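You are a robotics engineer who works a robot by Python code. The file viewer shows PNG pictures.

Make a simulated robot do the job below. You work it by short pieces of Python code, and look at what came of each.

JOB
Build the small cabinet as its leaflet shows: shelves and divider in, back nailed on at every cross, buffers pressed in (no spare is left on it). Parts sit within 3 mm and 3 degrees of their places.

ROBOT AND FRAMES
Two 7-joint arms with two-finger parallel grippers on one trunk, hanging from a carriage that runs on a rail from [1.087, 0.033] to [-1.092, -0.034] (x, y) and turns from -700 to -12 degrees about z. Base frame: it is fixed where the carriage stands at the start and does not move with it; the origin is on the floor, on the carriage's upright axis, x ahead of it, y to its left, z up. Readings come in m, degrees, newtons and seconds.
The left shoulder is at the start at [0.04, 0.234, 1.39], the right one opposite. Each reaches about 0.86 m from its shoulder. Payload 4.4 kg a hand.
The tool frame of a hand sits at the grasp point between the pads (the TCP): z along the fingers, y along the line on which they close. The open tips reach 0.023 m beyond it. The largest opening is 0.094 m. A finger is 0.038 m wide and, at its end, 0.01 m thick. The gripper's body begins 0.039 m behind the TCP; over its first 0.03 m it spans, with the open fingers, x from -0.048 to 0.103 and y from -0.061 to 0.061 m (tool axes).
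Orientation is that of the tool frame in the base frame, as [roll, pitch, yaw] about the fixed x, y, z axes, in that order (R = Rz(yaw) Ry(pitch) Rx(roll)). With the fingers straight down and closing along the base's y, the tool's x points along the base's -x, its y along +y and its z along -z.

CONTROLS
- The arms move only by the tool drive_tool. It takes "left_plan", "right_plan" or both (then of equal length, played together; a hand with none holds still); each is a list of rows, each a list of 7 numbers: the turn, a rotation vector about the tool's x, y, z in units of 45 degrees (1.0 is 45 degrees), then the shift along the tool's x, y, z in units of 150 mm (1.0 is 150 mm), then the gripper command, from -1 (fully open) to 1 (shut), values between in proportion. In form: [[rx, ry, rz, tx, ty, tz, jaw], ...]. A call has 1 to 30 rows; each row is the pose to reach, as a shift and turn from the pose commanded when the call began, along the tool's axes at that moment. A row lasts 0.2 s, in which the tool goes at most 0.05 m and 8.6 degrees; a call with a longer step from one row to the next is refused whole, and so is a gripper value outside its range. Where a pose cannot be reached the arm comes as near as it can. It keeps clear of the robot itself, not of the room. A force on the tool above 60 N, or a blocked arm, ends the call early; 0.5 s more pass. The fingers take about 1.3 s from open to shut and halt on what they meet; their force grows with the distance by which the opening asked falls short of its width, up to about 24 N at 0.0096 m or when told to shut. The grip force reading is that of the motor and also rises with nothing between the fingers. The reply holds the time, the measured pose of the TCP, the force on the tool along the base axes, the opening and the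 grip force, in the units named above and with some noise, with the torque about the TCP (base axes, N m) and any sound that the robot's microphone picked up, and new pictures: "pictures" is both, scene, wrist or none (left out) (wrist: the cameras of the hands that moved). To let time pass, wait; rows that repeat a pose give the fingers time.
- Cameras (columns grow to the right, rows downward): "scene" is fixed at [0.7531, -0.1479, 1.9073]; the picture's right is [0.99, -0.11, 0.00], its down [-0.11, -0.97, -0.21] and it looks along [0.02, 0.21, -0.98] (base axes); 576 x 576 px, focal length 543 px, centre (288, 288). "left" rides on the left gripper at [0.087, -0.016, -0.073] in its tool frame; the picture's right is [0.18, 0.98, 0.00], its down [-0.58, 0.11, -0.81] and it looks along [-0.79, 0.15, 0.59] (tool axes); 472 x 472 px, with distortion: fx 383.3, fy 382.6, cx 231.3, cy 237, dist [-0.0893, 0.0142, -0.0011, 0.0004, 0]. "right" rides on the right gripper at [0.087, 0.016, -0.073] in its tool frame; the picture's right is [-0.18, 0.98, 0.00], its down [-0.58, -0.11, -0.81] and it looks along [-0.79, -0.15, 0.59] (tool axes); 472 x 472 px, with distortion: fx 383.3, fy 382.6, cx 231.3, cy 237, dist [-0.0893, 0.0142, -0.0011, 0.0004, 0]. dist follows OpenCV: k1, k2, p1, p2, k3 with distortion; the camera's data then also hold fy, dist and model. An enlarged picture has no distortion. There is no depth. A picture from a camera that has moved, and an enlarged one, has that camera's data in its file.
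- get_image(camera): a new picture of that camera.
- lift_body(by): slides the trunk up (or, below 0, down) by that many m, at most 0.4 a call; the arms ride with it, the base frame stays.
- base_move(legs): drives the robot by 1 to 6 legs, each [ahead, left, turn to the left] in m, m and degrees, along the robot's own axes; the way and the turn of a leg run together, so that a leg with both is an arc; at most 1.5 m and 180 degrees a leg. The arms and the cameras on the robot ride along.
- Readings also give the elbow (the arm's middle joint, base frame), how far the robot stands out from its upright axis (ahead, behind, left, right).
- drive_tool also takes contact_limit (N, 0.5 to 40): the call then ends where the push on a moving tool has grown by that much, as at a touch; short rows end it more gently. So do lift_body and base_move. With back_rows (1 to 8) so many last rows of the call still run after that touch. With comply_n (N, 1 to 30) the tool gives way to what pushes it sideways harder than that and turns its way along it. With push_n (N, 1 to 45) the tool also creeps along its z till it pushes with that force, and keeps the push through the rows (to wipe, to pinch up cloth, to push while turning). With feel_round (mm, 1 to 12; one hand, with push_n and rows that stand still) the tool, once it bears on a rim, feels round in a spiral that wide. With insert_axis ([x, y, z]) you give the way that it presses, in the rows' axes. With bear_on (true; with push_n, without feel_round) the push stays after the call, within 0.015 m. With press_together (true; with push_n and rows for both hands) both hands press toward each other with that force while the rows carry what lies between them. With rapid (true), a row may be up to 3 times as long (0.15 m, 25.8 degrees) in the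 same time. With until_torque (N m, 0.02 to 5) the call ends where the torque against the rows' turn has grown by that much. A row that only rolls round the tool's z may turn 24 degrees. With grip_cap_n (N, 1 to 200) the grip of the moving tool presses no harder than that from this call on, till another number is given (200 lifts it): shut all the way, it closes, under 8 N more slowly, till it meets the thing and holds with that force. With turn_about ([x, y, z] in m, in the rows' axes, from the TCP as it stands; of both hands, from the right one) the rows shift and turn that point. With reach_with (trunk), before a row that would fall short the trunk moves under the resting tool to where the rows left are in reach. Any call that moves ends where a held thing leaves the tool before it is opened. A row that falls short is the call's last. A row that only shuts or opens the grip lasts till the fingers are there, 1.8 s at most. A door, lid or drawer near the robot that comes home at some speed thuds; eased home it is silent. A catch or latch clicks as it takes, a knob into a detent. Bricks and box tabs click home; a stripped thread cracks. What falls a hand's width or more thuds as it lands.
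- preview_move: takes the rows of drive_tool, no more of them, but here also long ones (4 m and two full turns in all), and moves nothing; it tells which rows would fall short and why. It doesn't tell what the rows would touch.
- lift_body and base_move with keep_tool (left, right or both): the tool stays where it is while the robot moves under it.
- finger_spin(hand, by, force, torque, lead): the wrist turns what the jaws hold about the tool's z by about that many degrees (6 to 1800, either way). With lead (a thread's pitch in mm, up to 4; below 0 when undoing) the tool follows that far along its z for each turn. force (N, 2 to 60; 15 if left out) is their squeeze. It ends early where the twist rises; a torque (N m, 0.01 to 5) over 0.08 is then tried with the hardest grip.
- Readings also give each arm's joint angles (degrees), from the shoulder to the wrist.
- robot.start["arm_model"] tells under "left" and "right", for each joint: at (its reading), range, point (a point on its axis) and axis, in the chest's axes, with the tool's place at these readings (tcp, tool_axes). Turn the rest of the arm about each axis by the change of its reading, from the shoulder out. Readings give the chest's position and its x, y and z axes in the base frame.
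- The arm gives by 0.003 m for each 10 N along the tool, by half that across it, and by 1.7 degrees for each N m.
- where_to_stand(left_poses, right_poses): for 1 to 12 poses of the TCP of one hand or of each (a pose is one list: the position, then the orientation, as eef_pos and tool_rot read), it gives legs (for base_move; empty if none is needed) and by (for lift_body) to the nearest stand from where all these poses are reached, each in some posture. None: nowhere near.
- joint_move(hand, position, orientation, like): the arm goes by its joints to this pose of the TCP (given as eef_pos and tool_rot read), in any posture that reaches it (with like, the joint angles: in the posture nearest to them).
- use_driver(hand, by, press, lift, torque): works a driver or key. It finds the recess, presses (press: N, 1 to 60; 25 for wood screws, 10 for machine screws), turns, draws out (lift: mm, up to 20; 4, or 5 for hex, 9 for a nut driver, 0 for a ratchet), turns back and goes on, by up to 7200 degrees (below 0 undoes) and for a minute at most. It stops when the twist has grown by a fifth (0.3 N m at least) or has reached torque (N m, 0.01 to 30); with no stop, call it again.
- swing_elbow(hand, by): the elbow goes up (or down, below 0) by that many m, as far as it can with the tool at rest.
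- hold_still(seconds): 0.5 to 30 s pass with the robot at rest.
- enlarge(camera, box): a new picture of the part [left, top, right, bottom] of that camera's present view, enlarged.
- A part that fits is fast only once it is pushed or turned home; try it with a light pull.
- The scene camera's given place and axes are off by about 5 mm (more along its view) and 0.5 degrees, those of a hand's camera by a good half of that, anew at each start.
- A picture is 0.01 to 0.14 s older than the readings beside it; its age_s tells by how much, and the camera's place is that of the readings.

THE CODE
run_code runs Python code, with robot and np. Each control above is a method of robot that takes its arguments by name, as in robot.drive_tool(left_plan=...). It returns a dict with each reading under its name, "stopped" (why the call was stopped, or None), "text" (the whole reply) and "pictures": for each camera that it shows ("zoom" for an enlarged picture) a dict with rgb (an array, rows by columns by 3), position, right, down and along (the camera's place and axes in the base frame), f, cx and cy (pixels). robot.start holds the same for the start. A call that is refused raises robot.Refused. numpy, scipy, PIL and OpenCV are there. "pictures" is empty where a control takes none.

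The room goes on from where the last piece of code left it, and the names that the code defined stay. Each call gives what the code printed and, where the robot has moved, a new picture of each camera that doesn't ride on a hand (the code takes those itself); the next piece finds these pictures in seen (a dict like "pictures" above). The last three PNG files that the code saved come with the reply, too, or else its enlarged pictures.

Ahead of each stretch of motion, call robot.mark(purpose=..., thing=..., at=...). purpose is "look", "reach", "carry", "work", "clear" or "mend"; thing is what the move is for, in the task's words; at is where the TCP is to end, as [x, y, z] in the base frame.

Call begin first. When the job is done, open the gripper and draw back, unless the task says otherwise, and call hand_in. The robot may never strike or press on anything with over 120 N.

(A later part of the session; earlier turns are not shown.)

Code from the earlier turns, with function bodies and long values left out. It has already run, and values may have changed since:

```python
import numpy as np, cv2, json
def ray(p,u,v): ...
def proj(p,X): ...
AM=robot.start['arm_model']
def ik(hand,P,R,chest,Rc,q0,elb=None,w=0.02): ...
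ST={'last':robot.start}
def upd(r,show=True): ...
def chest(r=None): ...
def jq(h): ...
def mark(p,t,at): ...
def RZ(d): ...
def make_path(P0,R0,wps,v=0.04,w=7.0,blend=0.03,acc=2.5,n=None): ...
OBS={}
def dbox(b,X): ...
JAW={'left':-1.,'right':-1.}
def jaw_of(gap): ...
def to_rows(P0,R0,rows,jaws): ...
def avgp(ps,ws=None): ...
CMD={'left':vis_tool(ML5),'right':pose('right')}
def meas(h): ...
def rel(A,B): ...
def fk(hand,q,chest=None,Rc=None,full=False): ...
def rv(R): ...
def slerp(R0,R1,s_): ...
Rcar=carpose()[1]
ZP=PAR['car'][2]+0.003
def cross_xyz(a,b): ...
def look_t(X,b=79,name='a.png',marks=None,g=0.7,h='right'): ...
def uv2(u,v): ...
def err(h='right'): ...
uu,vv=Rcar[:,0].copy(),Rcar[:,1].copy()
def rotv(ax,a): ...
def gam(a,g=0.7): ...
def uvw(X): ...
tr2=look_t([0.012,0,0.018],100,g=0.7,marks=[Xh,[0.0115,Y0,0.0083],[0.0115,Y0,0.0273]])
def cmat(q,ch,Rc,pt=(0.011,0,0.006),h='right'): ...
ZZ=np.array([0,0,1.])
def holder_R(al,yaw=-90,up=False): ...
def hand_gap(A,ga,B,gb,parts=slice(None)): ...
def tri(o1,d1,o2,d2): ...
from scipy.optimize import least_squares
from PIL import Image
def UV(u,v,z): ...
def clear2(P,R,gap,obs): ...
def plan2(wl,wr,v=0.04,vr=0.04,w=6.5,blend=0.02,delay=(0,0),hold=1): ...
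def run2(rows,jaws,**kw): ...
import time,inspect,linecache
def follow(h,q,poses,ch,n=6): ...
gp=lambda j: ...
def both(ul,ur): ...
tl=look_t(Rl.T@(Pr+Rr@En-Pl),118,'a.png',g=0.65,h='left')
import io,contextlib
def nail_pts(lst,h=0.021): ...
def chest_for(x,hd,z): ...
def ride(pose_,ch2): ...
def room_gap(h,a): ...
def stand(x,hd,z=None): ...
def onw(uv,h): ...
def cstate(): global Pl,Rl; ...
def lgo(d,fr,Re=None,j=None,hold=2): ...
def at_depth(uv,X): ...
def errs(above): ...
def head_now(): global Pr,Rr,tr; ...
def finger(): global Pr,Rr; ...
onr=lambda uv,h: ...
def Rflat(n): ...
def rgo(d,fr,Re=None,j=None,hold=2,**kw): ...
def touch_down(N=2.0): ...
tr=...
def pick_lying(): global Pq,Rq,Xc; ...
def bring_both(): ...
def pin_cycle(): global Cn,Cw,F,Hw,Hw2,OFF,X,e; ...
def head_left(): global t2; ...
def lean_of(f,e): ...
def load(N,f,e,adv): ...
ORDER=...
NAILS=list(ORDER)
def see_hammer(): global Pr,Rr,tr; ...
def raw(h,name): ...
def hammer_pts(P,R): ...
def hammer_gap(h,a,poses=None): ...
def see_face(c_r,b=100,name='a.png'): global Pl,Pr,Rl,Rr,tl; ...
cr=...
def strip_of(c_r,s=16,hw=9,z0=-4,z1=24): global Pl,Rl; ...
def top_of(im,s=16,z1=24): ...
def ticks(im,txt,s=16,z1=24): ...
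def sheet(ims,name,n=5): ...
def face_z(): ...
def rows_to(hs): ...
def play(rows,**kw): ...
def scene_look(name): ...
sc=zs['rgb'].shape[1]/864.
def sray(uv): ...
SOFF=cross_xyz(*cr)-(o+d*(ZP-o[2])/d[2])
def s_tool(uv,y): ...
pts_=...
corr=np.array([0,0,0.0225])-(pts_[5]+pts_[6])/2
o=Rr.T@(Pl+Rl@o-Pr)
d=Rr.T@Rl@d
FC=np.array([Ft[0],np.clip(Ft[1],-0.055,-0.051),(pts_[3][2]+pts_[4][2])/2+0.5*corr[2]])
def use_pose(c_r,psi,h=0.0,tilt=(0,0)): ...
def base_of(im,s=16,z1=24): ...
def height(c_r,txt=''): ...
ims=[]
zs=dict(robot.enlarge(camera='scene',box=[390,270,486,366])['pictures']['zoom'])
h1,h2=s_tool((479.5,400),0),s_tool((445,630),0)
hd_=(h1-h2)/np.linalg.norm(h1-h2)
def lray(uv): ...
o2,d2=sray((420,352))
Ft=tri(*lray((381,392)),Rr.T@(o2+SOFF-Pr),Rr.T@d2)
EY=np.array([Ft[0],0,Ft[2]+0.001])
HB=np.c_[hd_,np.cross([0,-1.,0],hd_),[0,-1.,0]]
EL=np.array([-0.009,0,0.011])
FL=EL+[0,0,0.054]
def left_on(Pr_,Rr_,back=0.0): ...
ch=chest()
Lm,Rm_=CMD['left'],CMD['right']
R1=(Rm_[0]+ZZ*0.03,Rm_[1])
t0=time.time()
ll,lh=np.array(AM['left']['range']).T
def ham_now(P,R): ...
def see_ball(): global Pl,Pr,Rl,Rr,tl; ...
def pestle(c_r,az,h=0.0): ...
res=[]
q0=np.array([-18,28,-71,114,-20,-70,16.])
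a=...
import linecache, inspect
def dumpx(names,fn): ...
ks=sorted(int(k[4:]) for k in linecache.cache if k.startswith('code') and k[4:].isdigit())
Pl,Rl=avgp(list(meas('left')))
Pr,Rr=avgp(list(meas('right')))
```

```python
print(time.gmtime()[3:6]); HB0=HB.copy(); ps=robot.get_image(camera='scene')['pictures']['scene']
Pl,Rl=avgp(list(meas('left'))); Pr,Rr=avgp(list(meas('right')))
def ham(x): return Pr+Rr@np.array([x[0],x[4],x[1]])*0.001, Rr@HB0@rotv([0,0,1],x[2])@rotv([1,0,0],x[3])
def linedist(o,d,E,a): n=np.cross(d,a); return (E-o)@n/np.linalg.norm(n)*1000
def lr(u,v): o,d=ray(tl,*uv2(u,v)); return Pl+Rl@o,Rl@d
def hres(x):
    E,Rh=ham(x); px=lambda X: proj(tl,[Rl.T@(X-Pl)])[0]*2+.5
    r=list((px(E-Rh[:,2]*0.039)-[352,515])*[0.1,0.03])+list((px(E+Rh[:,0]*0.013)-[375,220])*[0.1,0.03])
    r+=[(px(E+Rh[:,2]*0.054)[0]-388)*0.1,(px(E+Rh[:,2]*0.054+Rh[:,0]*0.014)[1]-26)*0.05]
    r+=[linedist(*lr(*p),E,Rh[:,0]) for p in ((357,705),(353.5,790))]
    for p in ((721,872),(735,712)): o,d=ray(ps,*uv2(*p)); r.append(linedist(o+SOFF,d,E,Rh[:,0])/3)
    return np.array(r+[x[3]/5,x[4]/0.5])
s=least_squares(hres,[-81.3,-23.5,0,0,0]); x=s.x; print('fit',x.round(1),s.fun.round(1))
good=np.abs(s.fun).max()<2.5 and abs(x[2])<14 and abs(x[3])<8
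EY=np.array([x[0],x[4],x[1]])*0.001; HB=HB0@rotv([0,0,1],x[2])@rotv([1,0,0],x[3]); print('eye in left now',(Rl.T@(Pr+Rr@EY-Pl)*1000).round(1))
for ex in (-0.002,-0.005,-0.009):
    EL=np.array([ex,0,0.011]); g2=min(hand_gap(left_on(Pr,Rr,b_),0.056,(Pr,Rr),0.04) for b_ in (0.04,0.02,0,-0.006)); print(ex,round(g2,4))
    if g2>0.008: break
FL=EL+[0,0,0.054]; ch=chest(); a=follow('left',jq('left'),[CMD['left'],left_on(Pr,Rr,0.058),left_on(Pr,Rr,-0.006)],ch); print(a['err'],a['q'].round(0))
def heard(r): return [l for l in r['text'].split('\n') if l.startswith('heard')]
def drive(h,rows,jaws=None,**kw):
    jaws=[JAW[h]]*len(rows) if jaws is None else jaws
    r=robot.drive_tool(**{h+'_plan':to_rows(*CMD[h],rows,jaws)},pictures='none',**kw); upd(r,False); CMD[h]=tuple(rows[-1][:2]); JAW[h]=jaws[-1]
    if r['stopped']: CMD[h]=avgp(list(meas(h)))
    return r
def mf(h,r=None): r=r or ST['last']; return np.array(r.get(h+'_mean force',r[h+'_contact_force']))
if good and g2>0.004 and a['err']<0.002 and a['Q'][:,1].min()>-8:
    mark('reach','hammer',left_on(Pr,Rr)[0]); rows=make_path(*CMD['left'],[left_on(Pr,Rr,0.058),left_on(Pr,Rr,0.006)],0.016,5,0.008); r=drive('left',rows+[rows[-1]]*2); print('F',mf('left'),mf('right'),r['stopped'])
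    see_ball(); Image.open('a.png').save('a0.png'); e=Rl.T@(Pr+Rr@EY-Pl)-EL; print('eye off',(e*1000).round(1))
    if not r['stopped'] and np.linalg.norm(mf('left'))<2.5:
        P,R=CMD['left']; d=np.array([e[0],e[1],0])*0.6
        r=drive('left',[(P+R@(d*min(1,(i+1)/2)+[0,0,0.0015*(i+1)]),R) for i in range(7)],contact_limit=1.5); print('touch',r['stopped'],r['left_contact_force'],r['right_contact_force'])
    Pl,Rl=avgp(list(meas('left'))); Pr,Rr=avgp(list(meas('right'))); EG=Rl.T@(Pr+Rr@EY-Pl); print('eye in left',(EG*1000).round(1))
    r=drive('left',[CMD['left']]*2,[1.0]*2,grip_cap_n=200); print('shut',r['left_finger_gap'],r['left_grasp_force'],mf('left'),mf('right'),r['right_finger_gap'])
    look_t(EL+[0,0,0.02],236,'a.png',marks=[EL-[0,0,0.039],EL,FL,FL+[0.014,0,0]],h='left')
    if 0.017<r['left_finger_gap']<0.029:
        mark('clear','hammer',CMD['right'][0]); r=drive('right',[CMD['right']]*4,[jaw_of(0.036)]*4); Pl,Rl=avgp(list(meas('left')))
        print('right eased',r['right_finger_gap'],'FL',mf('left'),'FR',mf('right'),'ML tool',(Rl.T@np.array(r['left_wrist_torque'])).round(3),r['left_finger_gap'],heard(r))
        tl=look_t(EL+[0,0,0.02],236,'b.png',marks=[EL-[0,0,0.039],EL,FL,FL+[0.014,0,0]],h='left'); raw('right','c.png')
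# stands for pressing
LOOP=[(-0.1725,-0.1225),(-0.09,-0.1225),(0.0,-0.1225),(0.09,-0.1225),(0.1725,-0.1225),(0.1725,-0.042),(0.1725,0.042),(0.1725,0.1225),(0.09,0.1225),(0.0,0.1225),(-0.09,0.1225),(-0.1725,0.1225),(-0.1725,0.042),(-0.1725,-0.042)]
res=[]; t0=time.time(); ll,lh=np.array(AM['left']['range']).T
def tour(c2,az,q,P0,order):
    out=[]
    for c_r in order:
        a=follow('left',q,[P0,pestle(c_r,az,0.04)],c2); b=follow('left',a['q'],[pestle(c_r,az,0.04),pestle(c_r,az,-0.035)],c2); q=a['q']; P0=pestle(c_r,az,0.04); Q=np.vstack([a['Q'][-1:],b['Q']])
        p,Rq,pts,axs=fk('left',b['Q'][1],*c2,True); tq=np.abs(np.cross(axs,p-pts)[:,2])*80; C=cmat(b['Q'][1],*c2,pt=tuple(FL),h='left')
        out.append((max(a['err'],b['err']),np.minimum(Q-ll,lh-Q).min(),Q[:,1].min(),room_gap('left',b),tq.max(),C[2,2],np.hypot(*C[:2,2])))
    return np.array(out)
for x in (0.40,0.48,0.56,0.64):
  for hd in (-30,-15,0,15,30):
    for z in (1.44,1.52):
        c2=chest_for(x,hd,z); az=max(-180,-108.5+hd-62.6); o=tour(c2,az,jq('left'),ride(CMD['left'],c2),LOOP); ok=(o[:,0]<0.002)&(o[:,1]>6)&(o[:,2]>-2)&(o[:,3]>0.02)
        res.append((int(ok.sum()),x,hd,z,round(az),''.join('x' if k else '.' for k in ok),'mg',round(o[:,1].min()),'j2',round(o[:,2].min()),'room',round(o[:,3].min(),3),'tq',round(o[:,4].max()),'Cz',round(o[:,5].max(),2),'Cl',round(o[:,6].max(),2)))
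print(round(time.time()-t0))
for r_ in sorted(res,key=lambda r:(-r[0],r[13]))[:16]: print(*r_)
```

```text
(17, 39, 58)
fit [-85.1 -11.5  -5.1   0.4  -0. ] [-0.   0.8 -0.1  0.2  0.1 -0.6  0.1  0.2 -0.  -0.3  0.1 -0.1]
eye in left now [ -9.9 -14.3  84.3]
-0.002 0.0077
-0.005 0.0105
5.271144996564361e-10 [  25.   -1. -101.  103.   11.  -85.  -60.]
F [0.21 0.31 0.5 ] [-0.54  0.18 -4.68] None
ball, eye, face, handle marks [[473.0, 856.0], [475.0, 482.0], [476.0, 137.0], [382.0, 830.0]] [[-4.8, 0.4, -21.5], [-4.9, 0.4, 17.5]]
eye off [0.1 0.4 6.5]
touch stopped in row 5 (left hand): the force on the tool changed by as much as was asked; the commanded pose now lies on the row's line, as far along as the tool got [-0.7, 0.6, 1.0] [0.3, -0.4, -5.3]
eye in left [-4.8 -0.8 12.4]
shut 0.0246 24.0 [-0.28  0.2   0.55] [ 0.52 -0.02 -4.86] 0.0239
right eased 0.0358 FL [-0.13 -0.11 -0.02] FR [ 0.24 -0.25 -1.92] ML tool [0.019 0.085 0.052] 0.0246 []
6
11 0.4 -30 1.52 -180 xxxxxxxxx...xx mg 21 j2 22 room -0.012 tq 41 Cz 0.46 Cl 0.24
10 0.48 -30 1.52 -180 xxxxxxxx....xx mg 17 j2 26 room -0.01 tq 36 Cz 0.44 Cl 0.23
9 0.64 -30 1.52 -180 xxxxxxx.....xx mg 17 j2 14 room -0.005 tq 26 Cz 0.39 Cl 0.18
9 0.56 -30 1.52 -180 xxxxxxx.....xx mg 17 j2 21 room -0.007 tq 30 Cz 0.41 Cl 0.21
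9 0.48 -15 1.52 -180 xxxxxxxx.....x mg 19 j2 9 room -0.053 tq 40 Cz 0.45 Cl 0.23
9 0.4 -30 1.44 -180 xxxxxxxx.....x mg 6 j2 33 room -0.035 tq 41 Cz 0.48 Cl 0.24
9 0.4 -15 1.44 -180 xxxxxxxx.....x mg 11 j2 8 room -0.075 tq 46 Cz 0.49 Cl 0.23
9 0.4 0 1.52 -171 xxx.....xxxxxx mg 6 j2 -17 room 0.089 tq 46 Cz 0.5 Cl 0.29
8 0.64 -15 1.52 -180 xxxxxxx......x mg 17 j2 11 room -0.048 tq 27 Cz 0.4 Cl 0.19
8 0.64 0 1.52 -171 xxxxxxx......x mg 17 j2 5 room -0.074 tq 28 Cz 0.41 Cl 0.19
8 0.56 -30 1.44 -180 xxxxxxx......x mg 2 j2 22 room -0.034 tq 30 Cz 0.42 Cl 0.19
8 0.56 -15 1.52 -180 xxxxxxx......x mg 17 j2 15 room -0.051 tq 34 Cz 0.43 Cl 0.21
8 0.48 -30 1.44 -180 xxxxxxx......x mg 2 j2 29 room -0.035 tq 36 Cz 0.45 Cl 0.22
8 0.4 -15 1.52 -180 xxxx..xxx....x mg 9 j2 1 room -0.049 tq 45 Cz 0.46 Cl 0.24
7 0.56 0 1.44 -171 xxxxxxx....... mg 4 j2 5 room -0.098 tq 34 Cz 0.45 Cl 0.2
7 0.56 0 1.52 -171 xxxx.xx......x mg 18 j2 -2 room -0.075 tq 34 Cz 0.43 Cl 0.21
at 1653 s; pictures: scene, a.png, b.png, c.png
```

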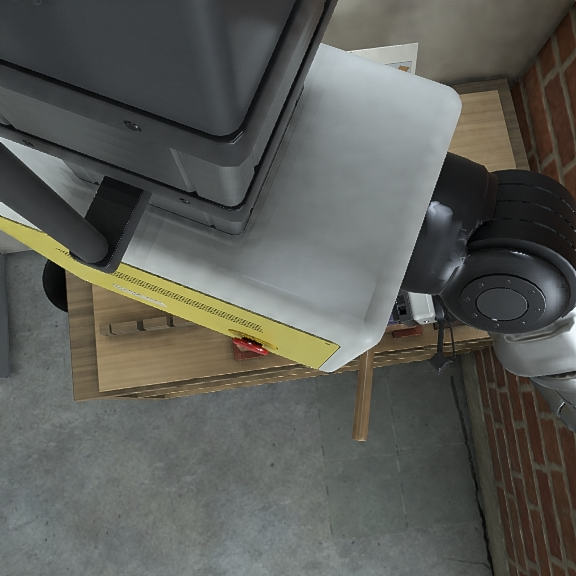

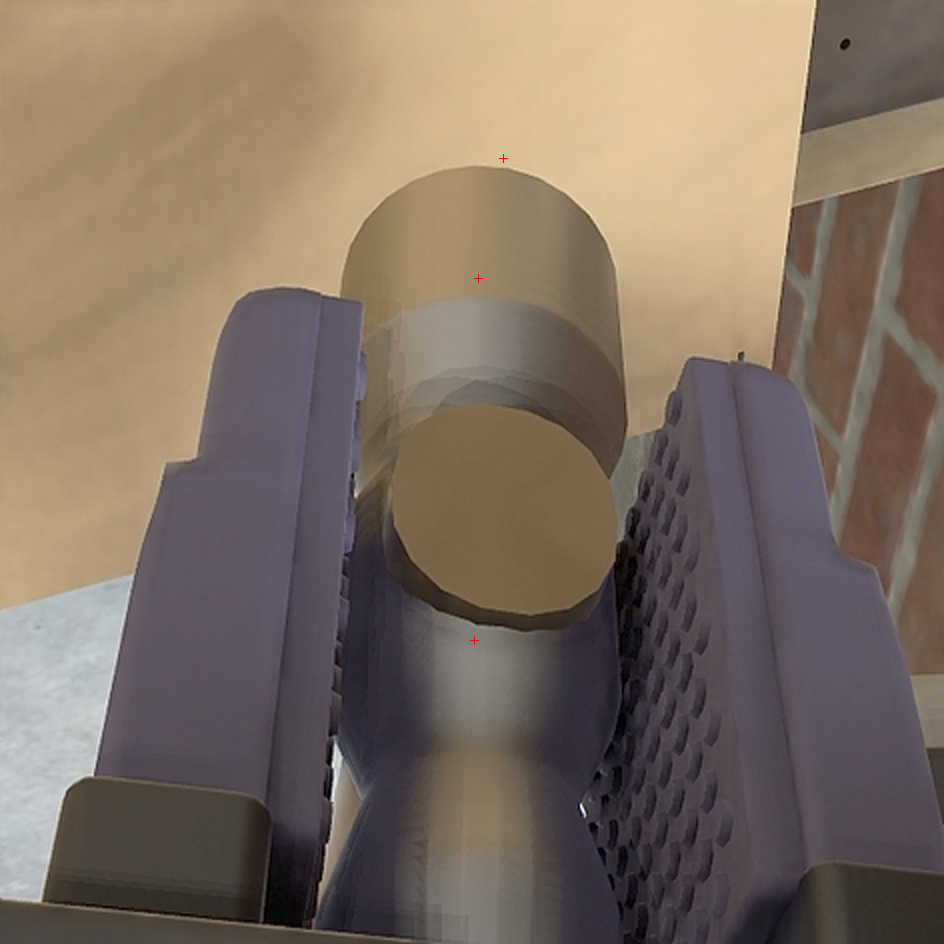

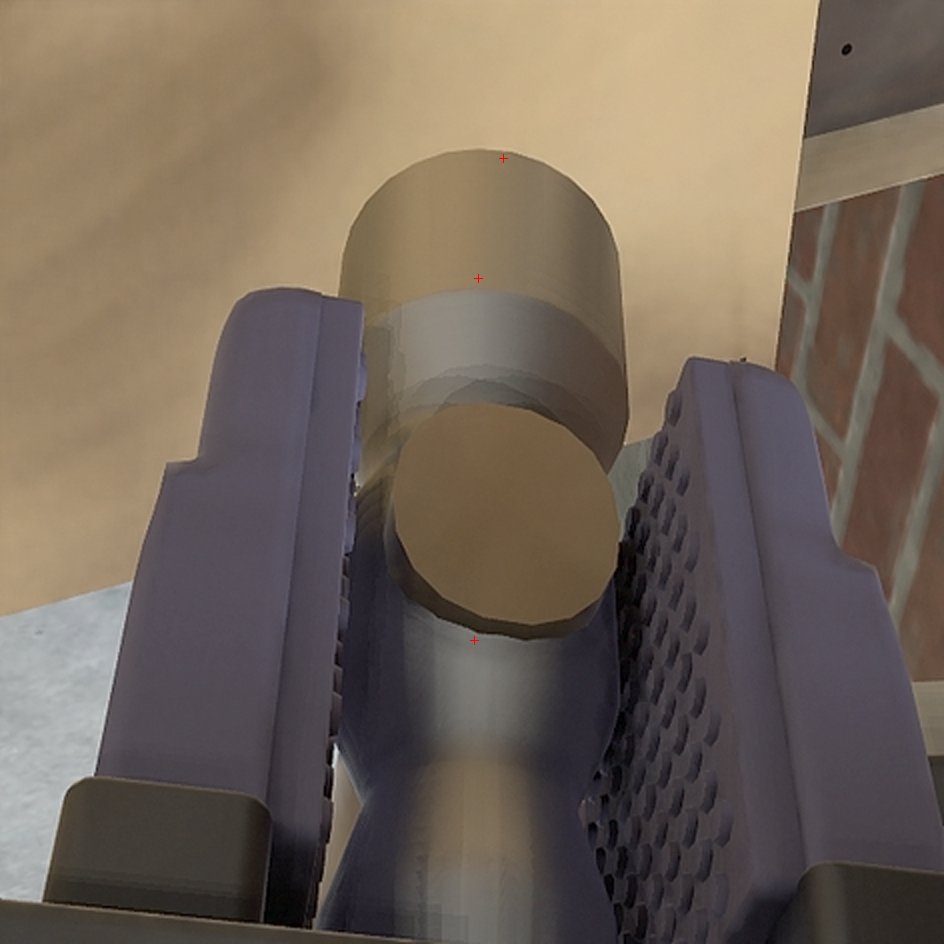

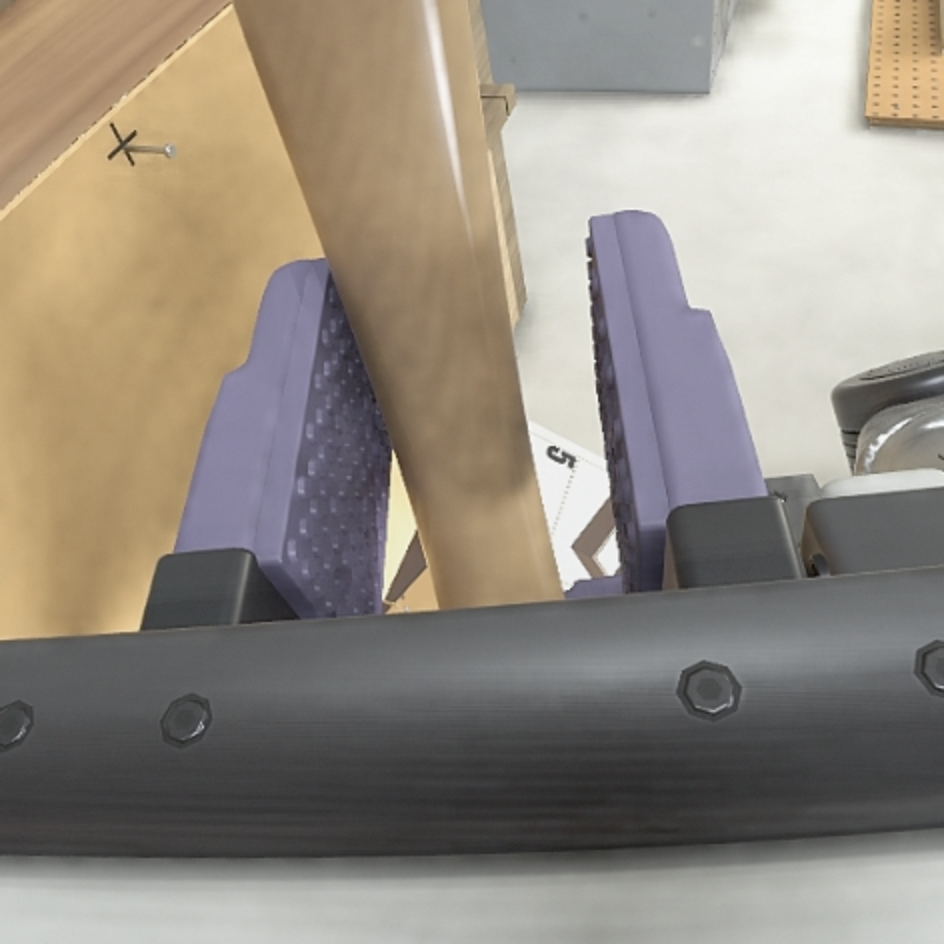

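```python
print(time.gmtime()[3:6]); BE=21; Y_=np.array([0,1.,0]); HLk=rotv(Y_,-BE); ELk=np.array([-0.010,0,-0.0285+0.0409*np.cos(np.radians(BE))])
Pl,Rl=avgp(list(meas('left'))); Pr,Rr=avgp(list(meas('right'))); EG=np.array([-0.0052,0,0.0122]); E0=Pl+Rl@EG; Rh0=Rr@HB; EY0=Rr.T@(E0-Pr); ch=chest()
p,Rq,pts,axs=fk('left',jq('left'),*ch,True); print('wrist in tool',(Rq.T@(pts[5]-p)).round(3),'EY',(EY0*1000).round(1))
def ease(t): t=np.clip(t,0,1); return t*t*(3-2*t)
def pair(t,S,ga,dv):
    a,b=ease(t/0.6),ease((t-0.3)/0.7); E=E0+vv*dv*ease(t); Rh=Rh0@rotv(Y_,-ga*b); R1=Rl@rotv(Y_,(BE-ga)*b); R2=Rh@HB.T; e=EY0+HB[:,0]*S*a+np.array([0,0,-0.006])*a
    L,R_=(E-R1@EG,R1),(E-R2@e,R2)
    return (L[0]+(CMD['left'][0]-Pl),L[1]@Rl.T@CMD['left'][1]),(R_[0]+(CMD['right'][0]-Pr),R_[1]@Rr.T@CMD['right'][1]),e
best=None
for S in (0.045,0.06):
  for ga,dv in ((21,0),(10,0),(0,0),(10,0.04),(0,0.04)):
    ps_=[pair(t,S,ga,dv) for t in np.linspace(0,1,11)]; g=min(hand_gap(a,0.033,b,0.04) for a,b,_ in ps_[3:])
    fa=follow('left',jq('left'),[x[0] for x in ps_[::2]],ch); fb=follow('right',jq('right'),[x[1] for x in ps_[::2]],ch)
    ok=g>0.008 and max(fa['err'],fb['err'])<0.002 and fa['Q'][:,1].min()>-6 and fb['mg']>6 and room_gap('right',fb)>0.015
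    print(S,ga,dv,round(g,4),fa['q'].round(0),fb['q'].round(0),ok)
    if ok and best is None: best=(S,ga,dv)
def ham_marks(): return [EL,EL+HLk@[0.0135,0,0],FL,FL+HLk@[0.0145,0,0],FL+HLk@[0,0.0145,0],FL+HLk@[0,-0.0145,0]]
if best:
    ps_=[pair(t,*best) for t in list(np.linspace(0,1,11)[1:])+[1]]; rows={'left':[x[0] for x in ps_],'right':[x[1] for x in ps_]}; jaws={'left':[1.0]*11,'right':[jaw_of(0.038)]*11}
    mark('mend','hammer',rows['right'][-1][0]); r=run2(rows,jaws); raw('right','r0.png')
    if not r['stopped']:
        r=drive('right',[CMD['right']]*2,[1.0]*2,grip_cap_n=200); print('right shut',r['right_finger_gap'],mf('left'),mf('right')); raw('right','r1.png')
        Pl,Rl=avgp(list(meas('left'))); Pr,Rr=avgp(list(meas('right'))); EY=Rr.T@(Pl+Rl@EG-Pr); print('EY',(EY*1000).round(1),'tilt',np.degrees(rv(Rl.T@Rr@HB)).round(1))
        EL=EG.copy(); FL=EL+HLk@[0,0,0.053]; look_t(EL+[0,0,0.02],236,'a0.png',marks=ham_marks(),h='left')
        if 0.02<r['right_finger_gap']<0.032:
            P,R=CMD['left']; j=jaw_of(0.033); r=drive('left',[(P,R)]*3+[(P+R@[0.003,0,0],R),(P+R@[0.0048,0,0],R),(P+R@[0.0048,0,0],R)],[j]*6); print('left open',r['left_finger_gap'],mf('left'),mf('right'))
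            Pl,Rl=avgp(list(meas('left'))); Pr,Rr=avgp(list(meas('right'))); e=Rl.T@(Pr+Rr@EY-Pl); print('eye in left',(e*1000).round(1)); d=(e-ELk)*[0.6,0.6,0]; P,R=CMD['left']
            r=drive('left',[(P+R@(d*min(1,(i+1)/2)+[0,0,0.0015*(i+1)]),R) for i in range(9)],contact_limit=1.8); print('touch',(r['stopped'] or 'none')[:20],r['left_contact_force'],r['right_contact_force'])
            P,R=CMD['left']; r=drive('left',[(P+R@[0,0,0.001],R)]*2,[1.0]*2,grip_cap_n=200); print('shut',r['left_finger_gap'],r['left_grasp_force'],mf('left'),mf('right'))
            Pl,Rl=avgp(list(meas('left'))); Pr,Rr=avgp(list(meas('right'))); e=Rl.T@(Pr+Rr@EY-Pl); print('eye in left',(e*1000).round(1),'tilt',np.degrees(rv(Rl.T@Rr@HB)).round(1)); HAND=rel((Pl,Rl),(Pr,Rr))
            EL=ELk.copy(); FL=EL+HLk@[0,0,0.053]; look_t(EL+[0,0,0.02],236,'a.png',marks=ham_marks(),h='left')
            if 0.02<r['left_finger_gap']<0.029:
                mark('clear','hammer',CMD['right'][0]); r=drive('right',[CMD['right']]*6,[jaw_of(0.05)]*6); Pl,Rl=avgp(list(meas('left')))
                print('right eased',r['right_finger_gap'],'FL',mf('left'),'FR',mf('right'),'ML tool',(Rl.T@np.array(r['left_wrist_torque'])).round(3),r['left_finger_gap'],heard(r))
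                tl=look_t(EL+[0,0,0.02],236,'b.png',marks=ham_marks(),h='left'); raw('right','c.png'); print((proj(tl,ham_marks())*2+.5).round(0).tolist())
EL=ELk.copy(); FL=EL+HLk@[0,0,0.053]
def pestle(c_r,az,h=0.0):
    Rh=holder_R(0,-90+az); R=Rh@HLk.T; return cross_xyz(*c_r)+ZZ*h-Rh[:,0]*0.005-R@FL,R
def ham_left(P,R): Rh=R@HLk; E=P+R@EL; return np.array([E-Rh[:,0]*x for x in np.linspace(0,0.30,16)]+[E+Rh[:,2]*s for s in (0.025,0.042)])
def room2(P,R):
    X=np.vstack([ham_left(P,R)[:16],P+np.array([[x,y,z] for x in (-0.035,0.035) for y in (-0.05,0.05) for z in (-0.04,-0.13)]+[[0.105,-0.016,-0.07]])@R.T])
    return min(float(dbox(OBS[k],X).min())-0.02 for k in ('wall','brick','leaflet'))
def turn_path(A,B,az0,az1,n=4): return [(A[0]+(B[0]-A[0])*t,rotv(ZZ,(az1-az0)*(t-1))@B[1]) for t in np.linspace(0,1,n+1)[1:]]
RES={}; t0=time.time(); AZS=(-220,-180,-140,-100,-50,0); RM={az:[room2(*pestle(c_r,az,0)) for c_r in LOOP] for az in AZS}
for x in (0.62,0.7081,0.79,0.87):
  for hd in (25,38,50,62.6):
    c2=chest_for(x,hd,1.49); A=ride(CMD['left'],c2); az0=-108+hd-62.6
    for az in AZS:
        B=pestle((0,0),az,0.05); qs=follow('left',jq('left'),[A]+turn_path(A,B,az0,az),c2)['q']; out=[]
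        for c_r,rm in zip(LOOP,RM[az]):
            if rm<0.01: out.append(0); continue
            a=follow('left',qs,[B,pestle(c_r,az,0.04),pestle(c_r,az,-0.035)],c2); Q=a['Q'][-3:]; a['o']=a['o'][-3:]; a['tg']=a['tg'][-3:]
            ok=a['err']<0.002 and np.minimum(Q-ll,lh-Q).min()>6 and Q[:,1].min()>-3 and room_gap('left',a)>0.02
            out.append(round(float(cmat(a['q'],*c2,pt=tuple(FL),h='left')[2,2]),2) if ok else 0)
        RES[(x,hd,az)]=out
print(round(time.time()-t0))
for k_,o in sorted(RES.items(),key=lambda kv:(-sum(o>0 for o in kv[1]),max(kv[1])))[:14]: print(k_,''.join('x' if v else '.' for v in o),max(o))
for az in AZS: print('here',az,''.join('x' if v else '.' for v in RES[(0.7081,62.6,az)]))
print('corner',[k_ for k_,o in RES.items() if o[4]])
```

```text
(17, 46, 57)
wrist in tool [-0.    -0.    -0.162] EY [-84.8  -1.2 -11. ]
0.045 21 0 0.0219 [  25.   -1. -101.  104.   11.  -86.  -59.] [-34.  57. -37. 118. 107. -60. -10.] True
0.045 10 0 0.0222 [  25.   -4. -105.  103.    1.  -93.  -55.] [-34.  55. -37. 114. 104. -61. -22.] True
0.045 0 0 0.0225 [  24.   -7. -109.  100.   -8.  -99.  -52.] [-33.  54. -36. 111. 102. -61. -33.] False
0.045 10 0.04 0.0222 [  27.   -0. -103.  105.    3.  -91.  -57.] [-28.  52. -38. 114. 102. -63. -16.] True
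0.045 0 0.04 0.0225 [  27.   -3. -107.  103.   -6.  -97.  -53.] [-28.  51. -37. 111. 100. -64. -27.] True
0.06 21 0 0.0331 [  25.   -1. -101.  104.   11.  -86.  -59.] [-37.  58. -37. 119. 106. -59. -12.] True
0.06 10 0 0.0334 [  25.   -4. -105.  103.    1.  -93.  -55.] [-36.  56. -36. 115. 104. -60. -24.] True
0.06 0 0 0.0336 [  24.   -7. -109.  100.   -8.  -99.  -52.] [-35.  54. -36. 111. 102. -60. -34.] False
0.06 10 0.04 0.0334 [  27.   -0. -103.  105.    3.  -91.  -57.] [-30.  53. -37. 115. 102. -62. -18.] True
0.06 0 0.04 0.0336 [  27.   -3. -107.  103.   -6.  -97.  -53.] [-30.  52. -37. 111. 100. -62. -29.] True
None [-0.9, 0.1, 0.2] [0.1, 0.3, -1.3] 0.0245 0.0387 []
right shut 0.0265 [-0.4   0.38  0.  ] [ 0.65 -0.06 -0.6 ]
EY [-126.6    0.3  -30.2] tilt [ -0.  -20.7  -0.3]
left open 0.0327 [-0.1  0.7  0.4] [ 0.3 -0.3 -0.5]
eye in left [-9.2 -1.1 15.7]
touch none [-0.9, 0.1, 1.4] [0.7, -0.6, -0.5]
shut 0.0246 24.1 [-2.9  0.8  1.1] [ 1.8 -1.1 -0.1]
eye in left [-10.5   1.1   2.7] tilt [ -0.4 -21.9  -0.3]
right eased 0.0497 FL [-0.23  0.22  0.14] FR [ 0.44 -0.08 -1.33] ML tool [-0.023  0.212  0.06 ] 0.0246 []
[[472.0, 637.0], [499.0, 497.0], [449.0, 428.0], [469.0, 307.0], [567.0, 446.0], [327.0, 410.0]]
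18
(0.87, 62.6, 0) x......xxxxxxx 0.39
(0.87, 50, 0) xx....xxx...xx 0.38
(0.87, 38, 0) xxxx.xx......x 0.39
(0.87, 62.6, -100) ......xxxxxxx. 0.39
(0.79, 62.6, -100) .x.....xxxxxx. 0.42
(0.79, 62.6, 0) ........xxxxxx 0.39
(0.79, 25, 0) xxxx.xx....... 0.4
(0.79, 50, 0) x......xxx..xx 0.4
(0.87, 25, 0) xxxxxx........ 0.4
(0.79, 38, 0) xx....xx.....x 0.4
(0.7081, 25, -180) xxx..x.......x 0.41
(0.7081, 25, 0) xx....xx.....x 0.41
(0.7081, 62.6, -100) ........xxxxx. 0.42
(0.79, 25, -180) .xxx.x........ 0.39
here -220 ..............
here -180 ..............
here -140 x.......x...xx
here -100 ........xxxxx.
here -50 .........xxx..
here 0 ...........x..
corner [(0.87, 25, -220), (0.87, 25, -180), (0.87, 25, 0)]
at 1665 s; pictures: scene, a.png, b.png, c.png
```

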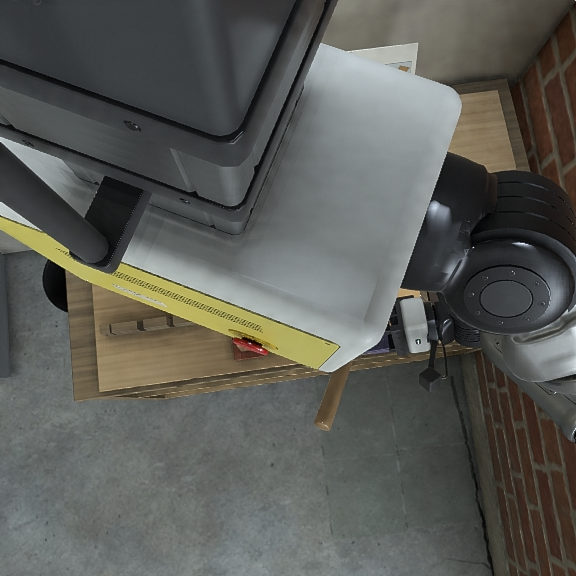

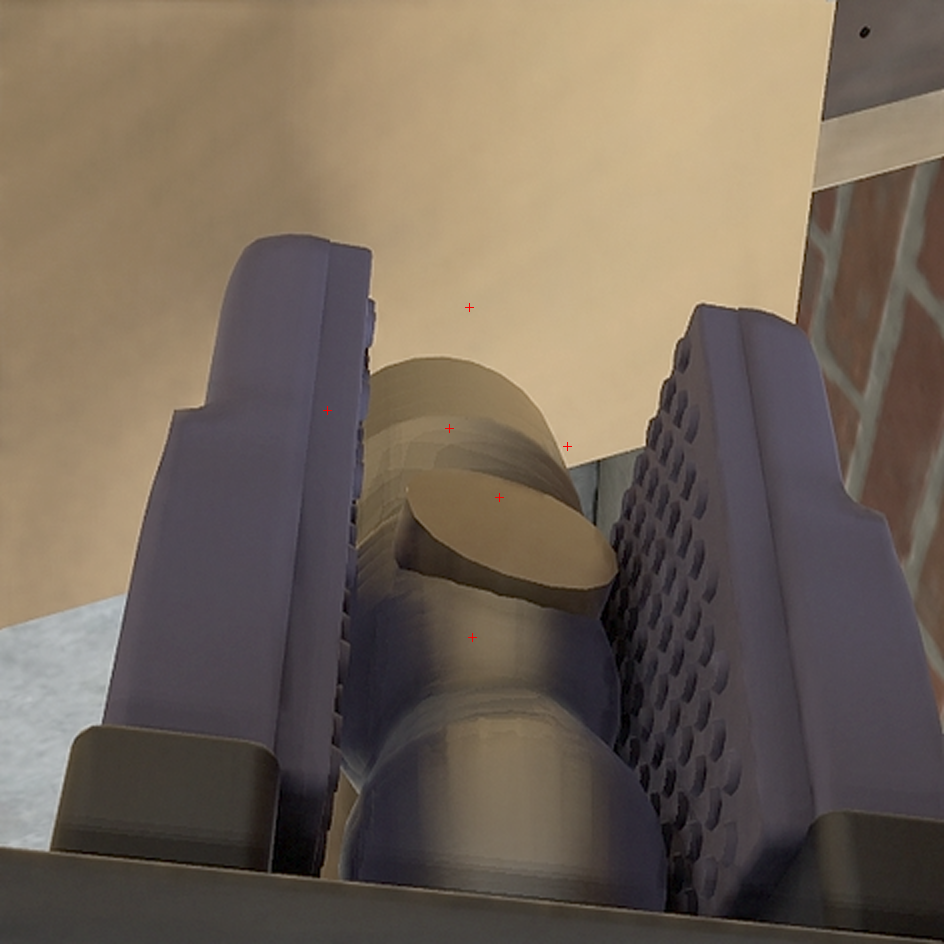

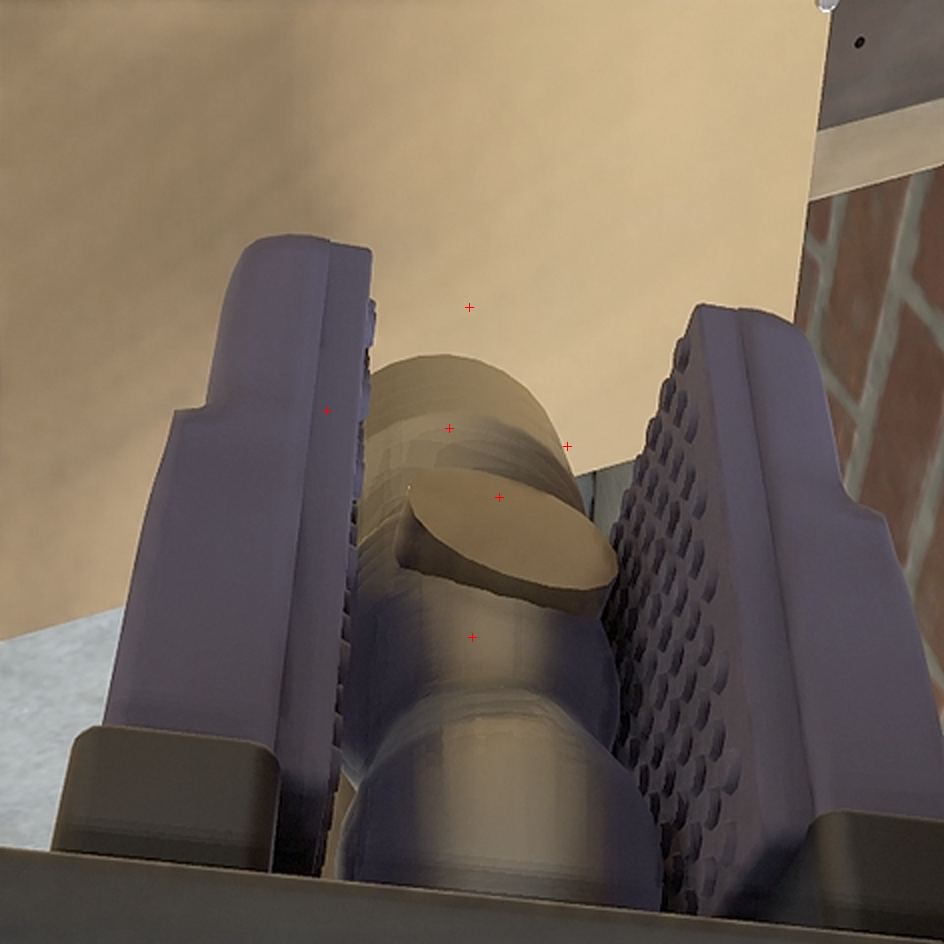

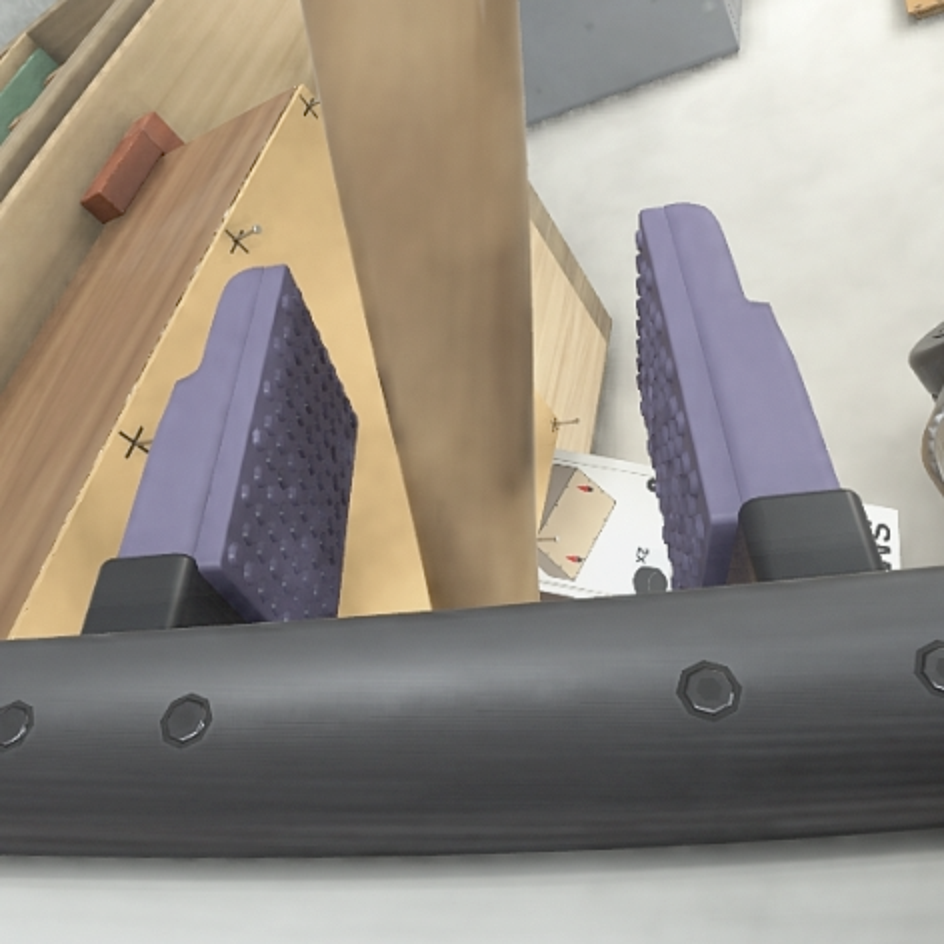

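```python
print(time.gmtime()[3:6]); BE=24.7; HLk=rotv(Y_,-BE); EL=np.array([-0.0103,0,0.0056]); FL=EL+HLk@[0,0,0.053]
for h in CMD: CMD[h]=avgp([CMD[h]]+list(meas(h)))
Lm,Rm_=CMD['left'],CMD['right']; ch=chest(); cr=LOOP[8]; AZ=-105
u_,s_,vt=np.linalg.svd(Rcar@np.array([[0,-.342,-.94],[-1,0,0],[0,.94,-.342]])); Ro0=u_@vt; done=False
for uo,vo,zo,yw in ((225,-140,1010,10),(205,-140,1010,0),(190,-150,1020,-10),(180,-150,1030,0)):
    wr=[(Rm_[0]-Rm_[1][:,2]*0.065,Rm_[1],jaw_of(0.07)),(UV(uo,vo,zo),RZ(yw)@Ro0,-1.0)]; B=pestle(cr,AZ,0.05); wl=[((Lm[0]+B[0])/2+ZZ*0.012,slerp(Lm[1],B[1],0.5)),B]
    with contextlib.redirect_stdout(io.StringIO()): rows,jaws=plan2(wl,wr,v=0.025,vr=0.025,w=5,hold=2,delay=(4,0))
    fl=follow('left',jq('left'),[Lm]+[x[:2] for x in wl]+[pestle(cr,AZ,-0.035)],ch); fr_=follow('right',jq('right'),[Rm_]+[x[:2] for x in wr],ch)
    hm=[round(clear2(b[0],b[1],gp(jb),{'h':ham_left(*a[:2])})['h'][0]-12) for a,b,jb in zip(rows['left'],rows['right'],jaws['right'])]
    pv=robot.preview_move(**{h+'_plan':to_rows(*CMD[h],rows[h][1::2],jaws[h][1::2]) for h in rows})['text']
    print(uo,hm,fl['q'].round(0),fr_['q'].round(0),round(room_gap('right',fr_),3),round(room_gap('left',fl),3),round(room2(*pestle(cr,AZ,0)),3),pv[:120])
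    if min(hm[4:])>12 and pv.startswith('every') and room_gap('right',fr_)>0.02 and room_gap('left',fl)>0.02 and room2(*pestle(cr,AZ,0))>0.01:
        mark('carry','hammer',B[0]); r=run2(rows,jaws); done=True; break
def see_pestle(c_r,n=('a.png','b.png','c.png')):
    global Pl,Rl,Pr,Rr,tl,tr,tr2
    Pl,Rl=avgp(list(meas('left'))); Pr,Rr=avgp(list(meas('right'))); c=cross_xyz(*c_r); W=lambda x: Rr.T@(Pl+Rl@x-Pr)
    mk=ham_marks()+[Rl.T@(c-Pl),Rl.T@(c+ZZ*0.017-Pl)]; tl=look_t(EL+[0,0,0.03],236,n[0],marks=mk,h='left'); print('left marks',(proj(tl,mk)*2+.5).round(0).tolist())
    mk=[W(EL),W(FL),W(EL+HLk@[0,0,-0.05]),Rr.T@(c-Pr)]+[W(EL-HLk[:,0]*s) for s in (0.05,0.1,0.2,0.28)]
    tr=look_t(W(FL-HLk[:,2]*0.025),140,n[1],marks=mk); print('right marks',(proj(tr,mk)*2+.5).round(0).tolist())
    tr2=look_t(W(EL-HLk[:,0]*0.12),400,n[2],marks=mk); print('wide marks',(proj(tr2,mk)*2+.5).round(0).tolist())
if done: r=ST['last']; print('FL',mf('left'),'ML',(CMD['left'][1].T@np.array(r['left_wrist_torque'])).round(3),'FR',mf('right'),jq('left'),jq('right'),'err',(err('left')*1000).round(1)); see_pestle(cr)
def tourk(c2,azs,q,P0,order,az0):
    out=[]
    for c_r,az in zip(order,azs):
        B=pestle(c_r,az,0.04); a=follow('left',q,[P0]+turn_path(P0,B,az0,az,1 if abs(az-az0)<30 else 4),c2); b=follow('left',a['q'],[B,pestle(c_r,az,-0.035)],c2); q=a['q']; P0=B; az0=az; Q=np.vstack([a['Q'][-1:],b['Q']])
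        p,Rq,pts,axs=fk('left',b['Q'][1],*c2,True); tq=np.abs(np.cross(axs,p+Rq@FL-pts)[:,2])*80
        out.append((max(a['err'],b['err']),np.minimum(Q-ll,lh-Q).min(),Q[:,1].min(),min(room_gap('left',b),room2(*pestle(c_r,az,0))+0.01),tq.max()))
    return np.array(out),q,P0
o,qe,Pe=tourk(ch,[-105,-105,-105,-110,-120,-135,-140],jq('left'),CMD['left'],LOOP[8:]+LOOP[:1],AZ); print(o.round(3))
res=[]; t0=time.time()
for x in (0.5,0.58,0.66,0.74,0.82):
  for hd in (-35,-20,-5,10,25):
    for z in (1.49,1.56):
      c2=chest_for(x,hd,z); A=ride(Pe,c2); az0=-140+hd-62.6
      for az in (-220,-180,-140,-100,-50,0):
        o,_,_=tourk(c2,[az]*7,qe,A,LOOP[1:8],az0); ok=(o[:,0]<0.002)&(o[:,1]>6)&(o[:,2]>-2)&(o[:,3]>0.02)
        res.append((int(ok.sum()),x,hd,z,az,''.join('x' if k else '.' for k in ok),'mg',round(o[:,1].min()),'j2',round(o[:,2].min()),'room',round(o[:,3].min(),3),'tq',round(o[:,4].max())))
print(round(time.time()-t0))
for r_ in sorted(res,key=lambda r:(-r[0],r[13]))[:14]: print(*r_)
```

```text
(17, 50, 15)
225 [8, 13, 22, 39, 50, 63, 81, 100, 122, 138, 148, 152, 154, 154, 154] [  32.   -3. -103.   78.   10.  -84.  -66.] [-20.  61. -30.  96. 112. -86. -42.] 0.101 0.063 0.099 every row is in reach
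None [0.2, -0.1, -5.0] [0.2, -0.5, -0.3] 0.0245 0.0931 []
FL [-0.33  0.06 -4.15] ML [-0.045  0.227 -0.021] FR [-0.16 -0.02  0.17] [ 36.7  -0.9 -99.8  93.1  13.5 -97.8 -66.5] [-19.8  60.9 -30.   96.4 112.1 -86.3 -41.8] err [ 0.5  1.9 -0.7]
left marks [[471.0, 714.0], [497.0, 570.0], [443.0, 521.0], [463.0, 400.0], [561.0, 538.0], [322.0, 503.0], [421.0, 380.0], [425.0, 409.0]]
right marks [[643.0, 510.0], [316.0, 427.0], [983.0, 596.0], [35.0, 368.0], [663.0, 242.0], [686.0, -67.0], [745.0, -852.0], [809.0, -1719.0]]
wide marks [[513.0, 717.0], [402.0, 689.0], [627.0, 746.0], [308.0, 670.0], [519.0, 627.0], [527.0, 523.0], [547.0, 259.0], [568.0, -33.0]]
[[ 0.    18.834 -2.79   0.066 22.575]
 [ 0.    15.419  9.037  0.052 19.978]
 [ 0.    14.661 20.021  0.059 20.878]
 [ 0.    18.217 29.926  0.041 21.503]
 [ 0.    13.082 23.056  0.08  22.79 ]
 [ 0.    10.593 14.703  0.096 23.699]
 [ 0.     7.342  7.04   0.102 23.971]]
29
7 0.74 -35 1.56 -180 xxxxxxx mg 9 j2 4 room 0.05 tq 21
7 0.66 -35 1.56 -180 xxxxxxx mg 12 j2 11 room 0.045 tq 22
7 0.58 -35 1.56 -180 xxxxxxx mg 17 j2 18 room 0.048 tq 27
7 0.58 -35 1.56 -140 xxxxxxx mg 8 j2 15 room 0.039 tq 27
7 0.5 -35 1.49 -180 xxxxxxx mg 14 j2 28 room 0.026 tq 32
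7 0.5 -35 1.56 -180 xxxxxxx mg 24 j2 24 room 0.06 tq 32
7 0.5 -35 1.56 -140 xxxxxxx mg 13 j2 20 room 0.057 tq 32
7 0.5 -35 1.56 -100 xxxxxxx mg 6 j2 15 room 0.071 tq 33
7 0.5 -20 1.56 -180 xxxxxxx mg 27 j2 16 room 0.031 tq 36
7 0.5 -20 1.56 -140 xxxxxxx mg 14 j2 7 room 0.047 tq 37
6 0.66 -35 1.56 -140 .xxxxxx mg 6 j2 9 room 0.029 tq 22
6 0.74 -20 1.56 -180 xxxxxx. mg 12 j2 3 room -0.001 tq 22
6 0.74 -5 1.56 -180 xxxxxx. mg 15 j2 2 room -0.027 tq 22
6 0.74 -5 1.56 -140 xxxxxx. mg 7 j2 0 room -0.013 tq 22
at 1668 s; pictures: scene, a.png, b.png, c.png
```

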